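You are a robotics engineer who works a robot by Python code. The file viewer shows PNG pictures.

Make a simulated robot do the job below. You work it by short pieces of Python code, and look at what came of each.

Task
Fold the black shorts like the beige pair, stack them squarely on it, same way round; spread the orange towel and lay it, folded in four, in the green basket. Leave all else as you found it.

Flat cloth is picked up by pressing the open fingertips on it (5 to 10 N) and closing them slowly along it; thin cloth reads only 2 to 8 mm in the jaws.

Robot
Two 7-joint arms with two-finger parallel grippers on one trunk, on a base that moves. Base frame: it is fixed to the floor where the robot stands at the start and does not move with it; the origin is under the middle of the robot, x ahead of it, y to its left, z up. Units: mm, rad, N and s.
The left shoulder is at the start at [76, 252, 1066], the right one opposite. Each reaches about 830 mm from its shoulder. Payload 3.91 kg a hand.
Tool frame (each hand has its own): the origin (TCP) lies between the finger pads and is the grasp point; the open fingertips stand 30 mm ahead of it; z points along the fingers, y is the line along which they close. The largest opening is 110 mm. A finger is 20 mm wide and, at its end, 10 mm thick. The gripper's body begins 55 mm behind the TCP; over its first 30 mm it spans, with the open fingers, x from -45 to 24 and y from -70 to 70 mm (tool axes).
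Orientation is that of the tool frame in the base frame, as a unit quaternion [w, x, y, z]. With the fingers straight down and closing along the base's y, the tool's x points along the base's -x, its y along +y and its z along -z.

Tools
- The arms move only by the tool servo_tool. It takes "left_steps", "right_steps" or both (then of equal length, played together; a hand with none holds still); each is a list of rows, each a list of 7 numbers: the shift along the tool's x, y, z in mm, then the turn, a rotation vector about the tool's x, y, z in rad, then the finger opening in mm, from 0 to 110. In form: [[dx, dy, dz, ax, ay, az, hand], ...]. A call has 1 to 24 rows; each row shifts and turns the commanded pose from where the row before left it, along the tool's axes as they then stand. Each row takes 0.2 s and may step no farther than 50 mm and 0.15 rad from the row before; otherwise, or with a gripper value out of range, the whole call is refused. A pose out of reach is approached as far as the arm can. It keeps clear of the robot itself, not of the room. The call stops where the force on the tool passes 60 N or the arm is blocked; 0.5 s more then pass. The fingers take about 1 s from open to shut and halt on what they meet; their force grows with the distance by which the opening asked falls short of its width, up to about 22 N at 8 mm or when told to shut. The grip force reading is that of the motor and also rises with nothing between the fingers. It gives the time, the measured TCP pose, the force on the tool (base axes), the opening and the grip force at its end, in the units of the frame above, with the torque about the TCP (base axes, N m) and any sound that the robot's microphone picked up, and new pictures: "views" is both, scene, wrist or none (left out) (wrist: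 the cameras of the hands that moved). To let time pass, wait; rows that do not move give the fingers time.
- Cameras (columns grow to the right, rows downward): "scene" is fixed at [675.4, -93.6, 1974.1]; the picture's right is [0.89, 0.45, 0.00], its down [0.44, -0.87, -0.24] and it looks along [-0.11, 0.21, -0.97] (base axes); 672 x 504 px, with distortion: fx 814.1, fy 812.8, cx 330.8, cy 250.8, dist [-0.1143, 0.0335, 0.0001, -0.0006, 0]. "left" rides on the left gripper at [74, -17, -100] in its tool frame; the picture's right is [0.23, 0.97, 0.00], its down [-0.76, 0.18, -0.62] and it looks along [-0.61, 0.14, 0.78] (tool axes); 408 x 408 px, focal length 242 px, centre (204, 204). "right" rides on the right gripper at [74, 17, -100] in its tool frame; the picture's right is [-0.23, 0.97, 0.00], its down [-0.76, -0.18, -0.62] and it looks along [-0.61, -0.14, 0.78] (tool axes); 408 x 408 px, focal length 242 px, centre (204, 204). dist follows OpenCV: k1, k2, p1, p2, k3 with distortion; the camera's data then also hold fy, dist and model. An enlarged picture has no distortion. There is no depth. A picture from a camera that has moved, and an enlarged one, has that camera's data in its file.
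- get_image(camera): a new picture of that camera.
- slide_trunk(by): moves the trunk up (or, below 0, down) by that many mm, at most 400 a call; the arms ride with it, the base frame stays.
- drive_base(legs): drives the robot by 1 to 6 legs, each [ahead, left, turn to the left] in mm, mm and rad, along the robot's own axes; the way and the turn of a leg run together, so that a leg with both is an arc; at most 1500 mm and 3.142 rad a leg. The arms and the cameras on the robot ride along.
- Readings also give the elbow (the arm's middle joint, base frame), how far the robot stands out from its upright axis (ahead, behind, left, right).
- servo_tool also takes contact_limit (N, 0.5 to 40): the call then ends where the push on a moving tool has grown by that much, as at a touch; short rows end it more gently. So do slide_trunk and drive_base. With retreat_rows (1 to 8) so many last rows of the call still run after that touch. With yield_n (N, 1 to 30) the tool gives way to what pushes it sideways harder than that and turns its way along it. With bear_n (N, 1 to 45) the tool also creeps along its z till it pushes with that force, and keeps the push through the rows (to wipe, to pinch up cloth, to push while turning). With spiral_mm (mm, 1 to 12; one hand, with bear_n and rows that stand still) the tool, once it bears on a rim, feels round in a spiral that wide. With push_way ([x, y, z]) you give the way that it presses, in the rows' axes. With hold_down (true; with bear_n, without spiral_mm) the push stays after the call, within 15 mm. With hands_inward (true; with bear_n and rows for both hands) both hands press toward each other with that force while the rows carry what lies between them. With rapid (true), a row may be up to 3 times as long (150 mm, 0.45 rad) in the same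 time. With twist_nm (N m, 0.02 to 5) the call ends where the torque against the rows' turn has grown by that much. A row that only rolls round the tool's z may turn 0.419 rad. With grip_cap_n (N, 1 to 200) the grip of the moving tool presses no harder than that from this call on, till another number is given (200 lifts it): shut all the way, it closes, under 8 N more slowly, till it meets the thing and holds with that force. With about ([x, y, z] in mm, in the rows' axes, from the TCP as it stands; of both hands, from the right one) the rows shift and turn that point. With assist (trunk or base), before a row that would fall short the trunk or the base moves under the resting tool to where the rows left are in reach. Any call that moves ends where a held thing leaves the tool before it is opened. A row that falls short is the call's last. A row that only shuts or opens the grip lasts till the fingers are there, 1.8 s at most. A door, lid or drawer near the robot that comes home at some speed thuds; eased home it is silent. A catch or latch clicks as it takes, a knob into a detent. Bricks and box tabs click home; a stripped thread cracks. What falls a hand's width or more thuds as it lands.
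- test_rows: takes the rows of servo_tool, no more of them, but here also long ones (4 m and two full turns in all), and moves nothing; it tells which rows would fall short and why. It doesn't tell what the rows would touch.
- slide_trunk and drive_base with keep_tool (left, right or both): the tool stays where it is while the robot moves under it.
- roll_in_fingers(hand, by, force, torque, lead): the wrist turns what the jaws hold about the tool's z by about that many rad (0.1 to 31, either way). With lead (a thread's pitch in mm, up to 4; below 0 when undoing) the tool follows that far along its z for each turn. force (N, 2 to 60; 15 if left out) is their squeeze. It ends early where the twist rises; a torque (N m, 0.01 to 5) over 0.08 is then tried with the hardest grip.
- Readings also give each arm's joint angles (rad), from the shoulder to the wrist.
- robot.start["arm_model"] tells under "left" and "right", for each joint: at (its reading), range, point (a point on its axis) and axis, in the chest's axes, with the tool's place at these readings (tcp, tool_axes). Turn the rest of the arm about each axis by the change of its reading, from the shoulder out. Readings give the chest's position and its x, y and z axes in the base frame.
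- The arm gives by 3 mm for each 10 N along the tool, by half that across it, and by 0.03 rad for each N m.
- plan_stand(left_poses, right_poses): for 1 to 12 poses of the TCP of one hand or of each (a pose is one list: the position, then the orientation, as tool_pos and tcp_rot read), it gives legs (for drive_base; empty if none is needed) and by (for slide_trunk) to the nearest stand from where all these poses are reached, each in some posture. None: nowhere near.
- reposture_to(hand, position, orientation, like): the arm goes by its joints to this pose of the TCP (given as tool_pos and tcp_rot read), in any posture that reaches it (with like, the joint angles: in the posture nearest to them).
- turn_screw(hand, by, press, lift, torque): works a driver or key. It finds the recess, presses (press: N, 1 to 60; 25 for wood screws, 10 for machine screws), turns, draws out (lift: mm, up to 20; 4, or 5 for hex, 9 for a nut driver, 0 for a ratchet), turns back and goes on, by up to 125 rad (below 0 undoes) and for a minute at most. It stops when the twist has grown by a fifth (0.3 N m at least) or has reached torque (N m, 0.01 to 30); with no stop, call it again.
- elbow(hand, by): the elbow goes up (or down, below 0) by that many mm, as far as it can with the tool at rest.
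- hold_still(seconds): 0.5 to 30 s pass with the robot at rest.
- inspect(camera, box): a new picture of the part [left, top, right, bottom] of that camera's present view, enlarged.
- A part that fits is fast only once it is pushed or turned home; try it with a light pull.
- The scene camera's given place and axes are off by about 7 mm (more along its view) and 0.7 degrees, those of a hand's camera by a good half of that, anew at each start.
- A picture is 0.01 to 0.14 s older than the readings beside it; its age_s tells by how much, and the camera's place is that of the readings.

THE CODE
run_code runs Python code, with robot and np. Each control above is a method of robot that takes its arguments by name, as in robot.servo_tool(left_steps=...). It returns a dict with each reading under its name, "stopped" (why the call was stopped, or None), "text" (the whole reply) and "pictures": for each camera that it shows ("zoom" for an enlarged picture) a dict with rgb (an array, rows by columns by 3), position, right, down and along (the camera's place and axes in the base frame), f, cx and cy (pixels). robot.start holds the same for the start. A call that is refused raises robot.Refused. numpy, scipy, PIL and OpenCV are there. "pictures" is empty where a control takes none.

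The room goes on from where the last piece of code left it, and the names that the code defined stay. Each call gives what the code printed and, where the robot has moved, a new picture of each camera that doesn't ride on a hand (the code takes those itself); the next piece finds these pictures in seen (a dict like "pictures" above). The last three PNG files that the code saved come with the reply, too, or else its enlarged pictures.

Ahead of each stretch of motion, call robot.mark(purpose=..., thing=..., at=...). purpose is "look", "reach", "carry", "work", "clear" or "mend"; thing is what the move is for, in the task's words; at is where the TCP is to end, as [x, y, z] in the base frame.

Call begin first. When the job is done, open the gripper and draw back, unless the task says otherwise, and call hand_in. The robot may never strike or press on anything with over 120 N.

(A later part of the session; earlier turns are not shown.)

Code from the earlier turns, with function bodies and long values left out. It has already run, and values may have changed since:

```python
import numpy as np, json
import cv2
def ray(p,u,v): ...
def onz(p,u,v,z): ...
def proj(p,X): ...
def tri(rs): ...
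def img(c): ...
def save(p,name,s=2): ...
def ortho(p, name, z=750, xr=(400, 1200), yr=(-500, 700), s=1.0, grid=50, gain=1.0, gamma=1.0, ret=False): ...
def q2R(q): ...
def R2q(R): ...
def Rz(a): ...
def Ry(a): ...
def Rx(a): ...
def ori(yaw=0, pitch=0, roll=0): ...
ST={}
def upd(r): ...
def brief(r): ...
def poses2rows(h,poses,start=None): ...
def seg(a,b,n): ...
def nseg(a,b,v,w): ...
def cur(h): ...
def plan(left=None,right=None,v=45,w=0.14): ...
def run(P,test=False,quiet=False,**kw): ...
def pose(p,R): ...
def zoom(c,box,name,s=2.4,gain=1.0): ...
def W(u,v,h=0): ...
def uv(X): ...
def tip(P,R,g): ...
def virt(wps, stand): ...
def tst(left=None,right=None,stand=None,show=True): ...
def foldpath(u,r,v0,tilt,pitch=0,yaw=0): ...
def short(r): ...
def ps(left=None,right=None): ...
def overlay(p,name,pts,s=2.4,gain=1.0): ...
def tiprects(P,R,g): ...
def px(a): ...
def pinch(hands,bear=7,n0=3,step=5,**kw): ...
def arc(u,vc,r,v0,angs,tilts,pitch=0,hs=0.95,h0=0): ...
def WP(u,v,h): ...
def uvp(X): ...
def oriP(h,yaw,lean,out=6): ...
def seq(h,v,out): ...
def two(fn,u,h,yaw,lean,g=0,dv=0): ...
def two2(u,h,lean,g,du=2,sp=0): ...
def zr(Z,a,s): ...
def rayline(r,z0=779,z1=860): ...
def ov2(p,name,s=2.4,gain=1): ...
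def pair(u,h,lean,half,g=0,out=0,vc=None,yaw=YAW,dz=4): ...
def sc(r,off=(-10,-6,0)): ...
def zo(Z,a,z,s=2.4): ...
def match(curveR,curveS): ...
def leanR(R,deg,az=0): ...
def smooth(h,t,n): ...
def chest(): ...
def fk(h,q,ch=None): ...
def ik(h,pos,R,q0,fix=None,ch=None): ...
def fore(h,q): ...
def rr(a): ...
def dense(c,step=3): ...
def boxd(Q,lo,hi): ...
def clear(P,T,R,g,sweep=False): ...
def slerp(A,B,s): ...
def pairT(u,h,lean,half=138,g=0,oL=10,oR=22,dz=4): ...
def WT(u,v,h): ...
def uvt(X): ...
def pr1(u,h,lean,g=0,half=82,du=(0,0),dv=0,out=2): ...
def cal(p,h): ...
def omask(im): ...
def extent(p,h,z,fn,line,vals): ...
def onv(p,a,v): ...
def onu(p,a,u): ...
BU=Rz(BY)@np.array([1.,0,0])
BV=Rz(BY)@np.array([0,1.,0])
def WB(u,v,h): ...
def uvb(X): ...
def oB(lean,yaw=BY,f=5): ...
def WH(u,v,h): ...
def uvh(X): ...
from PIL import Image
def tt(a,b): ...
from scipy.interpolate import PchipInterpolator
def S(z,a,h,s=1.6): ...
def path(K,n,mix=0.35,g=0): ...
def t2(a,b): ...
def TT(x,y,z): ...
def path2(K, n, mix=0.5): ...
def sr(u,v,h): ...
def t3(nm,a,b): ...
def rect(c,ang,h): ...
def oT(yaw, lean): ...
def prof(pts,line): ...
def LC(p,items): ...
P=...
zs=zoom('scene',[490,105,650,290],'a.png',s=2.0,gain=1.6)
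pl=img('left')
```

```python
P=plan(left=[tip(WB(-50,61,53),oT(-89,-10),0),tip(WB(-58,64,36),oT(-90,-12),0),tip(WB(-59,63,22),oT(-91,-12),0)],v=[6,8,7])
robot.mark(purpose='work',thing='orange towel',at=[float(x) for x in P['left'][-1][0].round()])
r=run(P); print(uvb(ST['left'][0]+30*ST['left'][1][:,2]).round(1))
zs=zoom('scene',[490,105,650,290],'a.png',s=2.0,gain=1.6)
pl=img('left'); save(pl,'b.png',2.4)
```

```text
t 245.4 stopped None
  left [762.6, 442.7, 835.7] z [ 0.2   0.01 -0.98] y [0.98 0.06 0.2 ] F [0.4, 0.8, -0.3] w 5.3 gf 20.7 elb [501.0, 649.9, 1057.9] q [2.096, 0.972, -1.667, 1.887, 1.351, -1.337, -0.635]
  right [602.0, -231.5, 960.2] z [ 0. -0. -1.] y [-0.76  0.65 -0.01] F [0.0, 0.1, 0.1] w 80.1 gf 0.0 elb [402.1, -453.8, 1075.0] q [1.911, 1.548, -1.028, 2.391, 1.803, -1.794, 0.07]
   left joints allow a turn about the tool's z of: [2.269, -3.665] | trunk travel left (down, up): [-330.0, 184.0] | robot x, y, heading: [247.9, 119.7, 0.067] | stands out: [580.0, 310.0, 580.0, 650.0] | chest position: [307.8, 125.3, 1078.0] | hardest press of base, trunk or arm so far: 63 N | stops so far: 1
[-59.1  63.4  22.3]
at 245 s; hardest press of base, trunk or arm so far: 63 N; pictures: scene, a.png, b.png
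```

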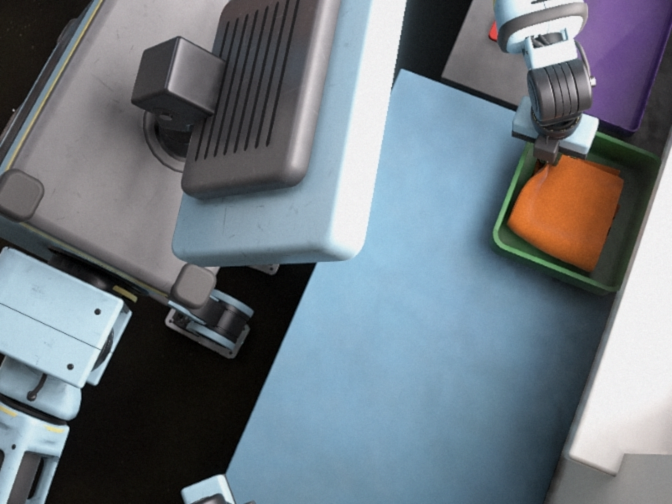

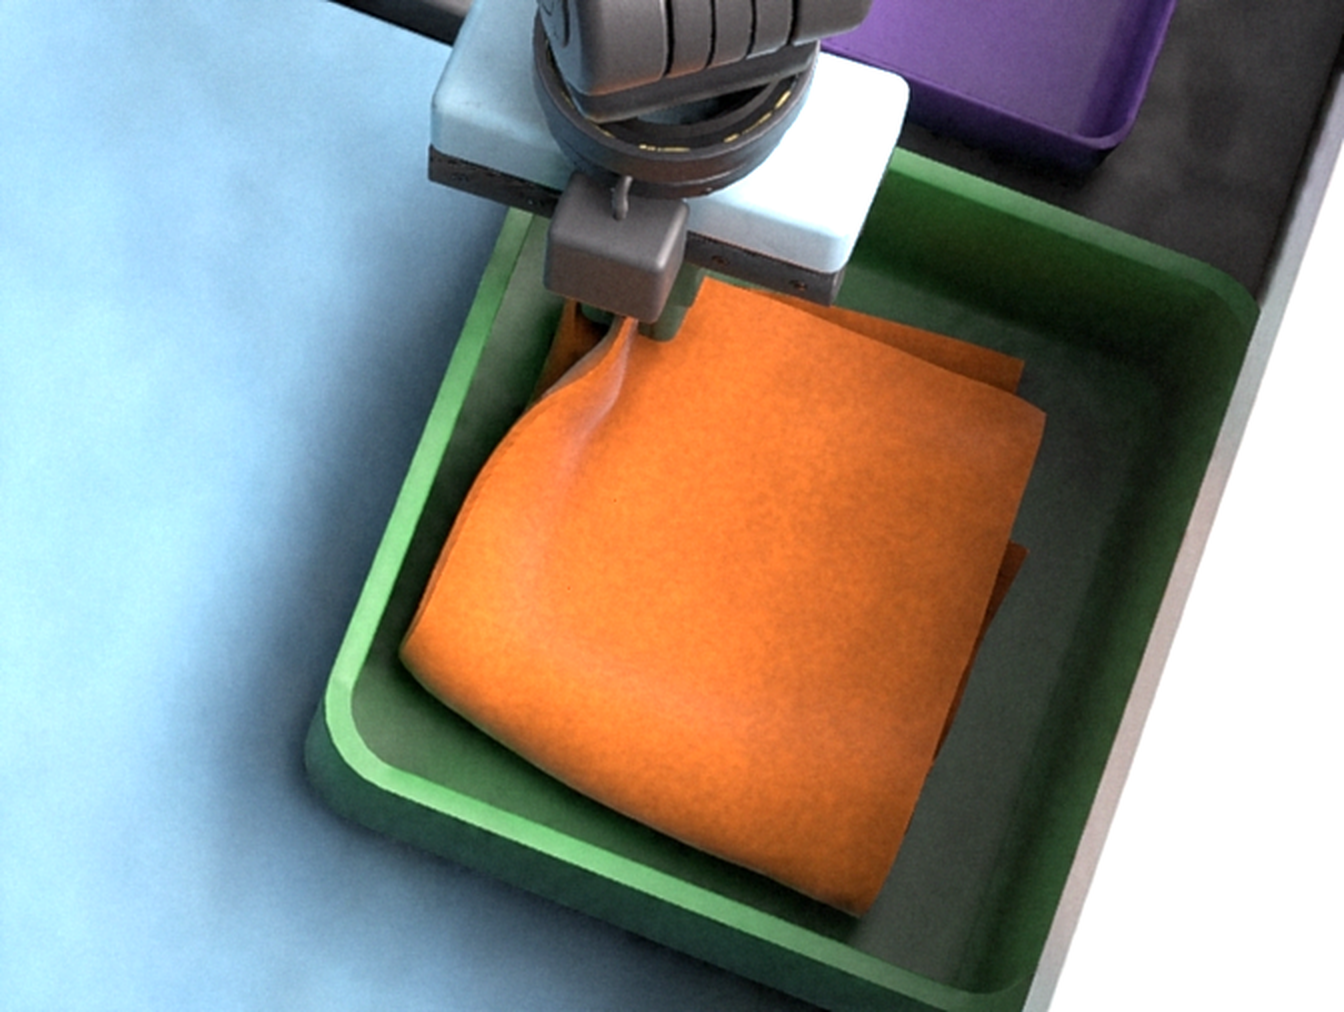

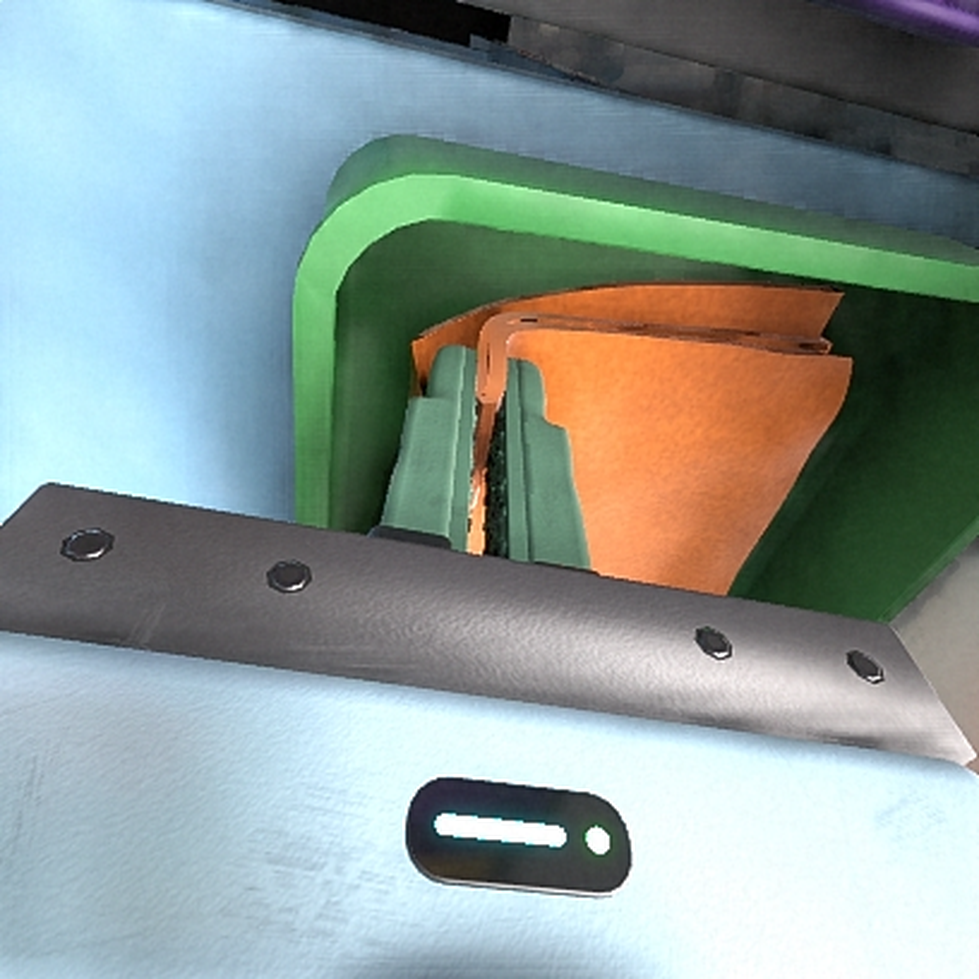

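```python
for nm,a,h in [('L3 far',(1024,360),1),('L1 far',(1046,413),8),('L4 far',(1027,548),2),('fold far',(862,915),10),('fold near',(400,652),20)]: print(nm,S(zs,a,h,2.0))
p0,R0,_=cur('left'); a=uvb(p0+30*R0[:,2]); z=np.array([R0[:,2]@BU,R0[:,2]@BV,R0[2,2]])
K=np.array([(*a,-91,-12,20),(*(a-35*z),-91,-12,20),(*(a-75*z),-91,-11,24),(-115,48,160,-91,-6,55),(-185,20,195,-91,0,80)],float)
d=np.r_[0,np.cumsum(np.linalg.norm(np.diff(K[:,:3],axis=0),axis=1))]; F=PchipInterpolator(d,K)
n=10; s=np.arange(1,n+1)/n; s=0.3*s+0.7*(0.5-0.5*np.cos(np.pi*s))
P={'left':[(p0,R0,20)]+[tip(WB(*q[:3]),oT(q[3],q[4]),float(q[5])) for q in F(s*d[-1])]}
r=run(P,test=True)
if 'every row' in r['text']:
    robot.mark(purpose='clear',thing='orange towel',at=[float(x) for x in P['left'][-1][0].round()])
    r=run(P)
    zs=zoom('scene',[490,105,672,300],'a.png',s=2.0,gain=1.6)
    pl=img('left'); save(pl,'b.png',2.4)
```

```text
L3 far [53. 96.  1.]
L1 far [63. 80.  8.]
L4 far [72. 42.  2.]
fold far [ 61. -81.  10.]
fold near [-84. -63.  20.]
11 rows: every row is in reach
t 248.3 stopped None
  left [644.5, 391.3, 1008.5] z [ 0.01  0.   -1.  ] y [1.   0.05 0.01] F [0.6, 0.3, -0.4] w 80.1 gf 0.0 elb [491.0, 650.1, 1128.1] q [2.402, 0.974, -1.456, 2.136, 1.883, -1.772, -0.391]
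  right [602.1, -231.6, 960.0] z [ 0. -0. -1.] y [-0.76  0.65 -0.  ] F [0.0, 0.1, 0.0] w 80.1 gf 0.0 elb [401.1, -454.0, 1076.1] q [1.909, 1.548, -1.03, 2.391, 1.801, -1.794, 0.07]
   left joints allow a turn about the tool's z of: [2.618, -3.491] | trunk travel left (down, up): [-330.0, 184.0] | robot x, y, heading: [247.9, 119.7, 0.067] | stands out: [470.0, 310.0, 580.0, 650.0] | chest position: [307.8, 125.3, 1078.4] | hardest press of base, trunk or arm so far: 63 N | stops so far: 1
at 248 s; hardest press of base, trunk or arm so far: 63 N; pictures: scene, a.png, b.png
```

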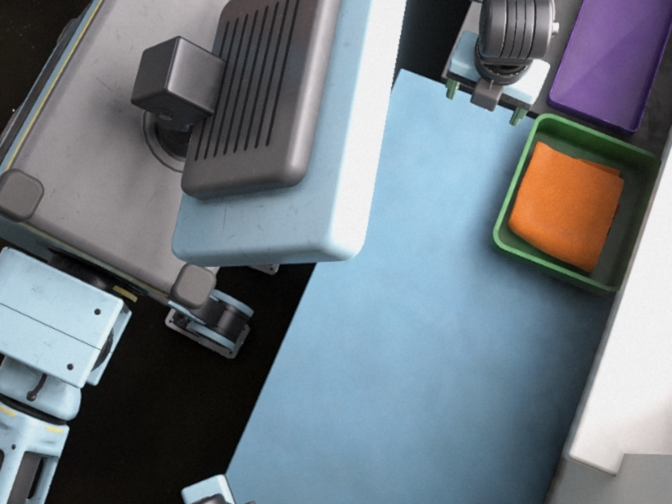

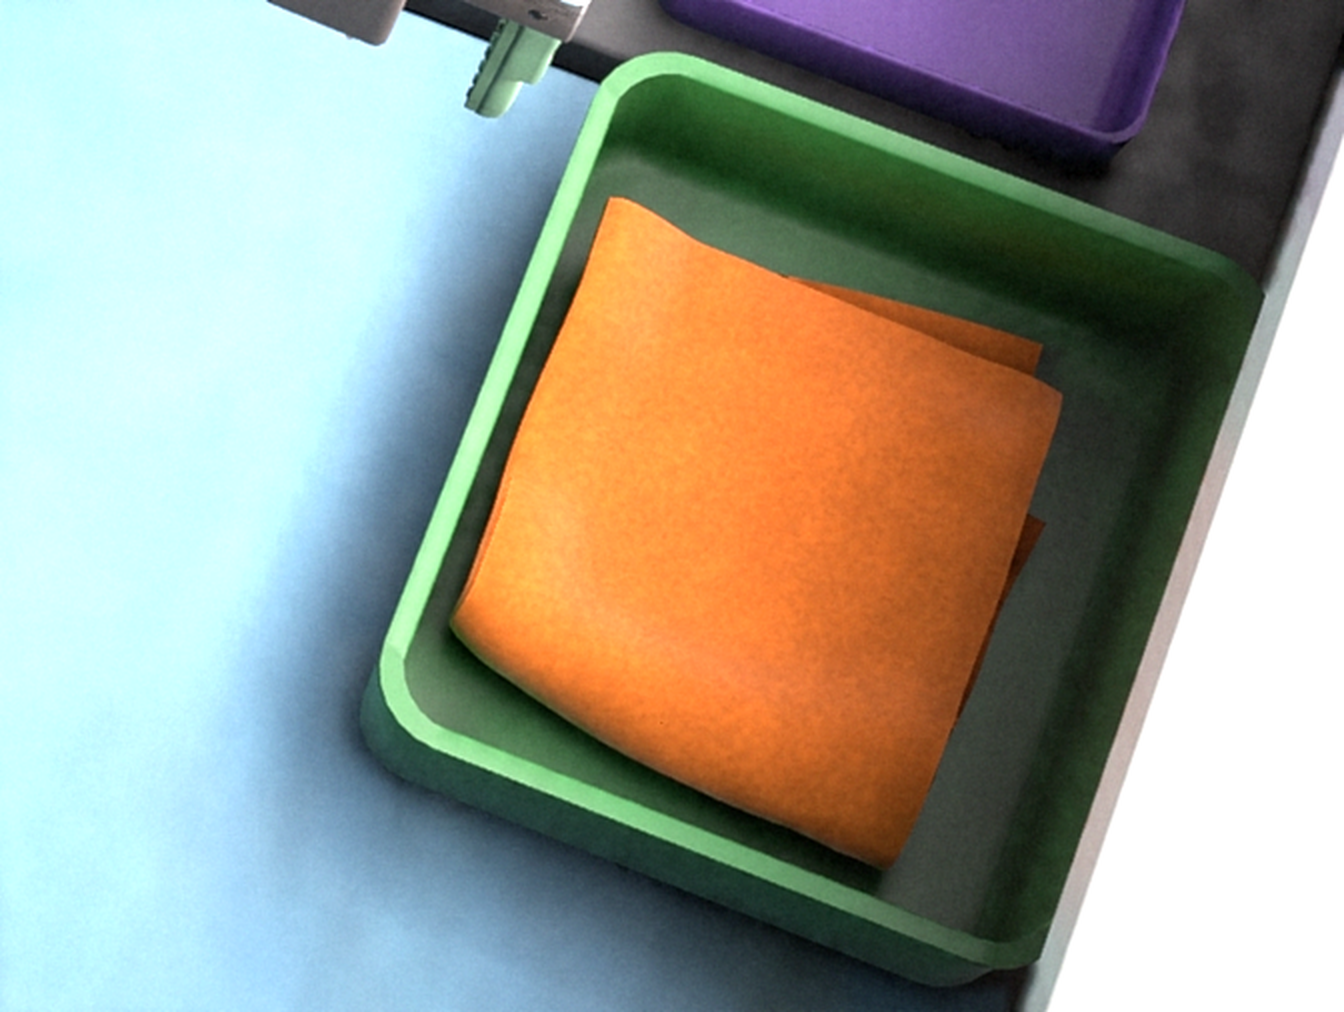

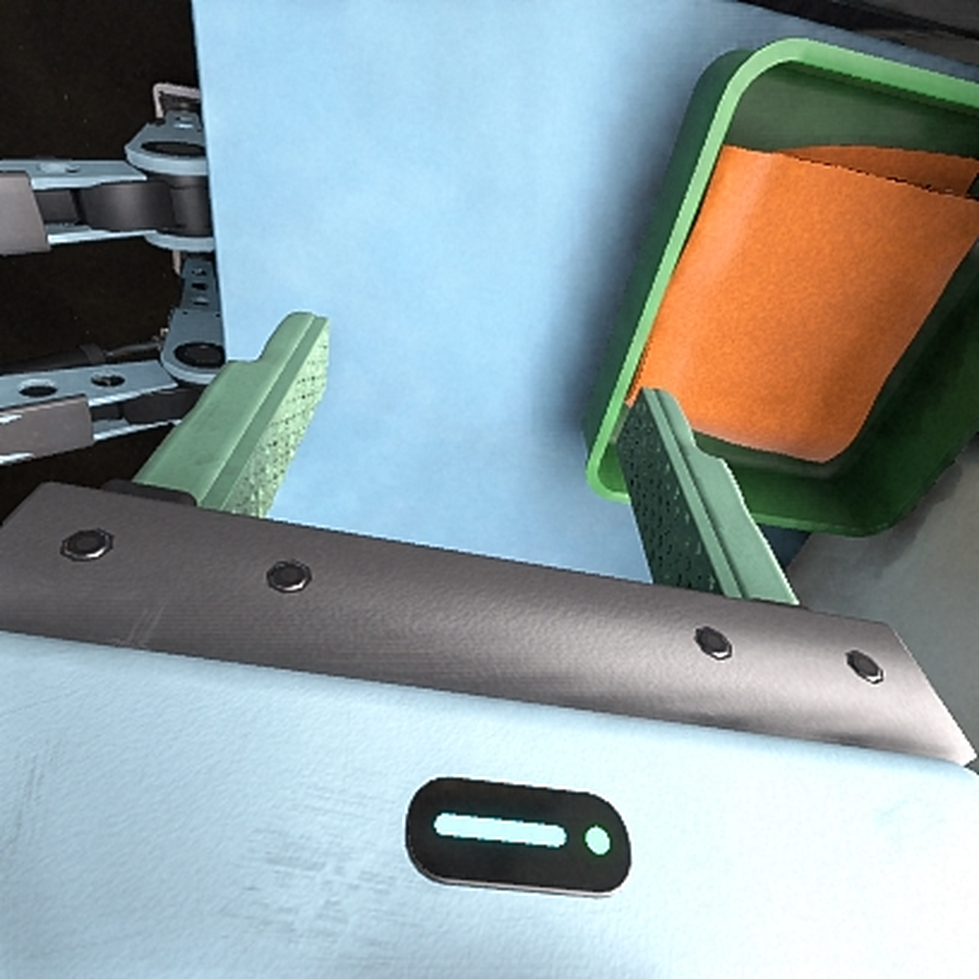

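```python
rgb=zs['rgb'].astype(float)
m=((rgb[...,0]>1.35*rgb[...,1])&(rgb[...,0]>2*rgb[...,2])&(rgb[...,0]>35)).astype(np.uint8)
cs,_=cv2.findContours(m,cv2.RETR_EXTERNAL,cv2.CHAIN_APPROX_NONE); c=max(cs,key=cv2.contourArea)[::3,0]
O=np.array([uvb(onz(zs,x,y,797)-np.array([9,5,0]))[:2] for x,y in c],np.float32)
print('area',cv2.contourArea(O)/295**2,'hull',cv2.contourArea(cv2.convexHull(O))/295**2,'rect',cv2.minAreaRect(O))
s0=robot.start['pictures']['scene']['rgb']; s1=img('scene')['rgb']
Image.fromarray(np.hstack([s0,s1])).resize((2016,756),Image.LANCZOS).save('a.png')
z=zoom('right',[0,120,200,320],'b.png',s=2.2,gain=1.3)
```

```text
area 0.2737782342928871 hull 0.2829882821358114 rect ((-8.6630859375, 4.740455627441406), (171.59266662597656, 154.70675659179688), 89.29678344726562)
at 248 s; hardest press of base, trunk or arm so far: 63 N; pictures: b.png
```

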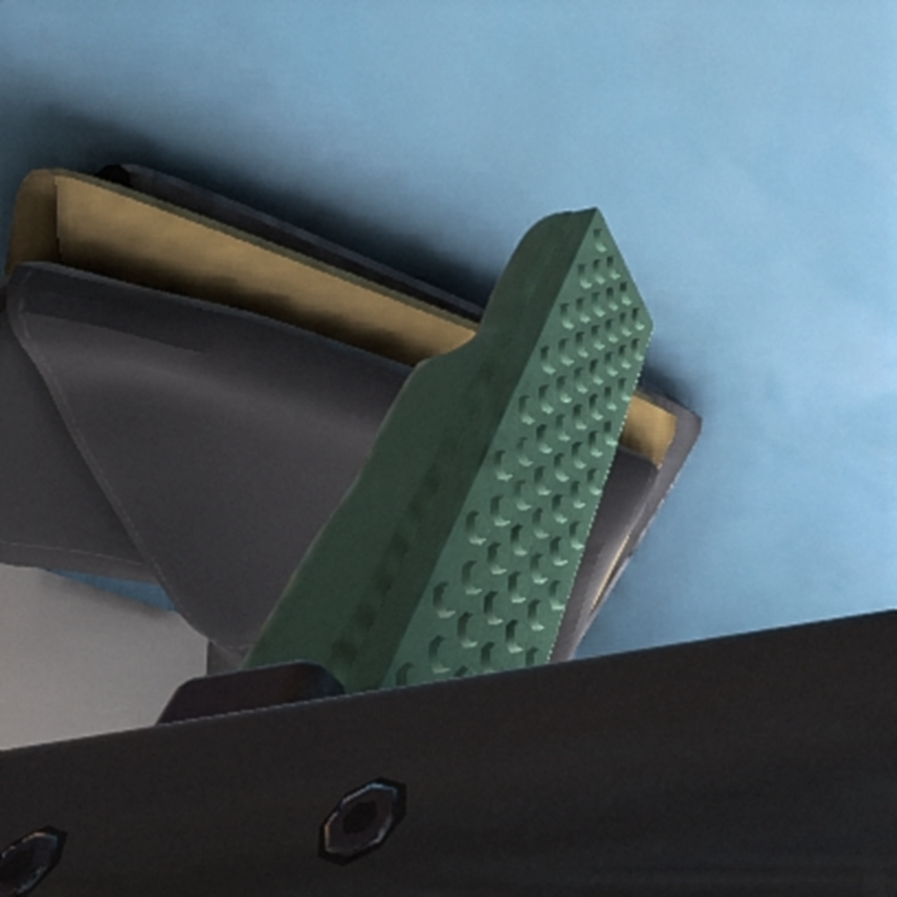

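View /tmp/a.png

```text
The path /tmp/a.png does not exist. Please provide a valid path.
```

```python
Image.fromarray(np.hstack([s0,s1])).resize((2016,756),Image.LANCZOS).save('cmp.png')
```

```text
at 248 s; hardest press of base, trunk or arm so far: 63 N; pictures: none, as the robot has not moved
```

```python
Image.fromarray(s0).resize((1176,882),Image.LANCZOS).save('a.png')
Image.fromarray(s1).resize((1176,882),Image.LANCZOS).save('b.png')
```

```text
at 248 s; hardest press of base, trunk or arm so far: 63 N; pictures: a.png, b.png
```

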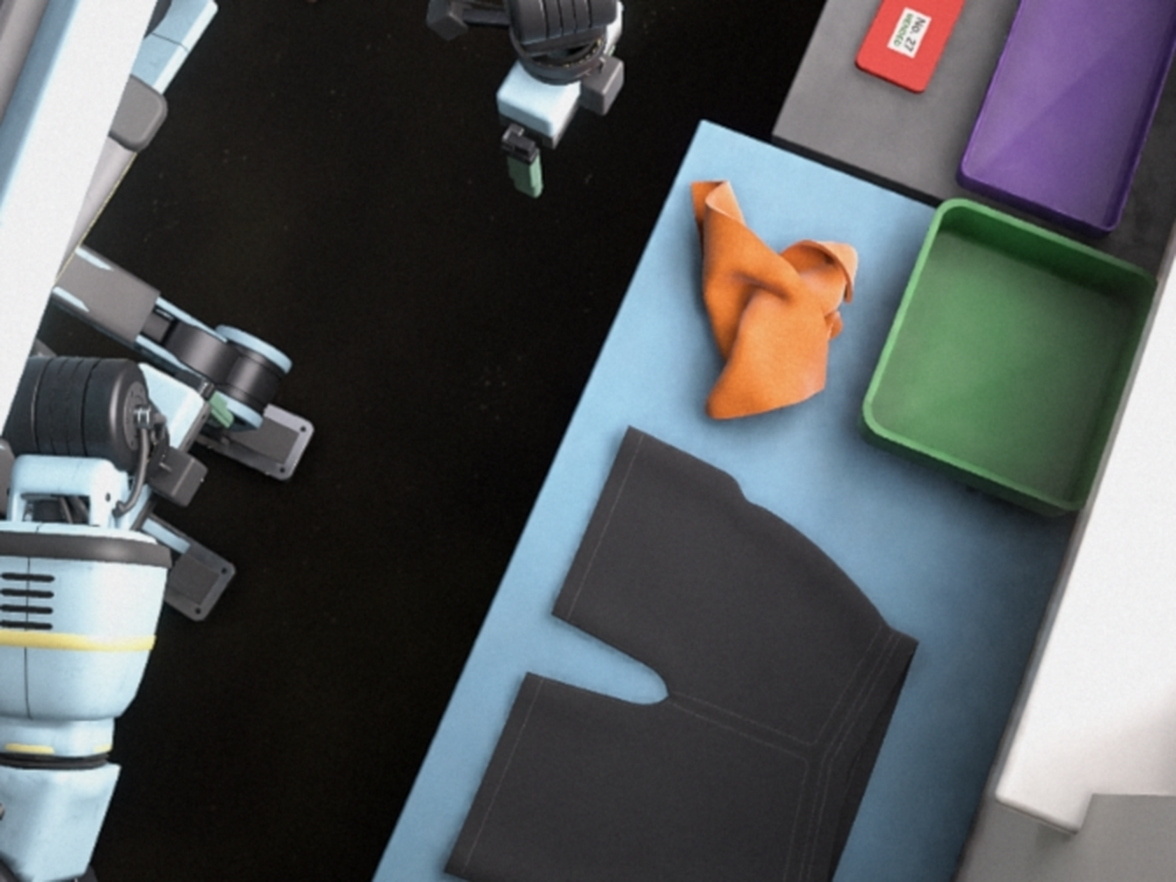

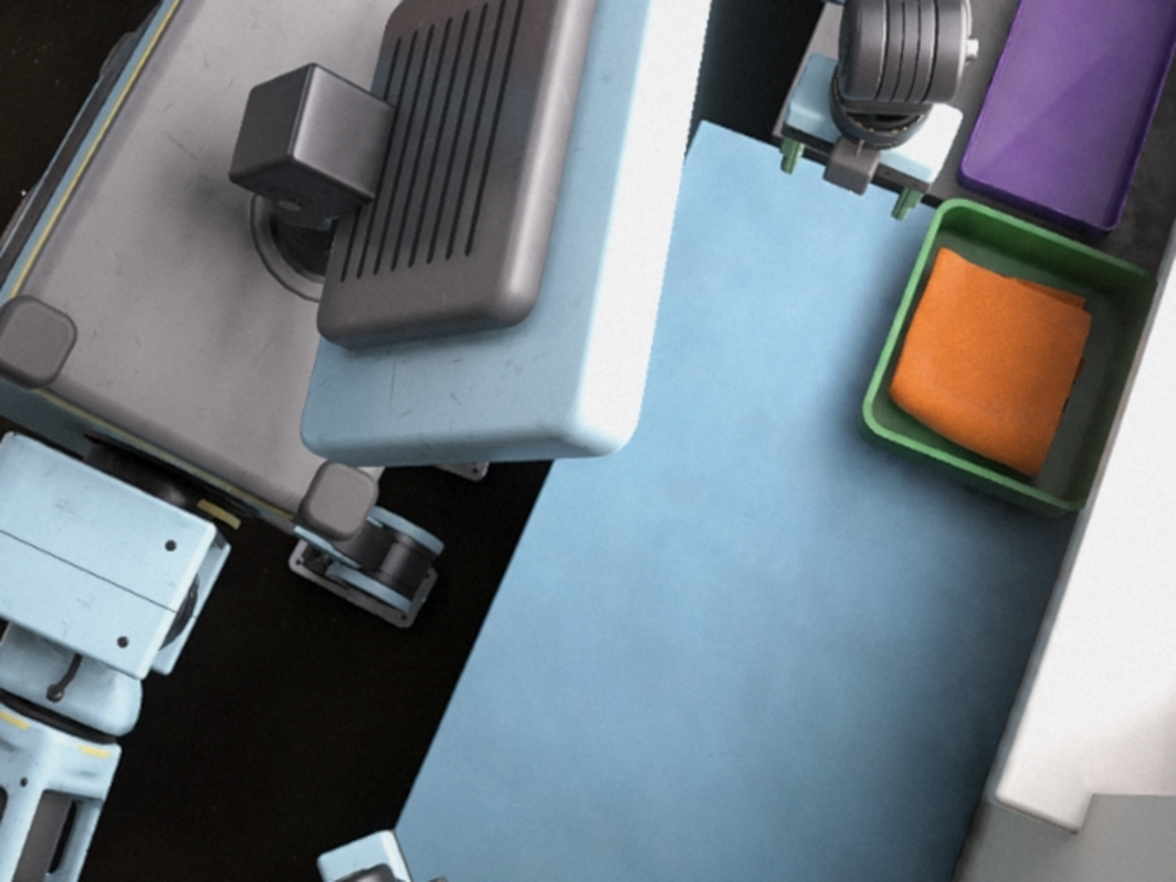

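Request:
hand_in()

```text
Handed in.
```

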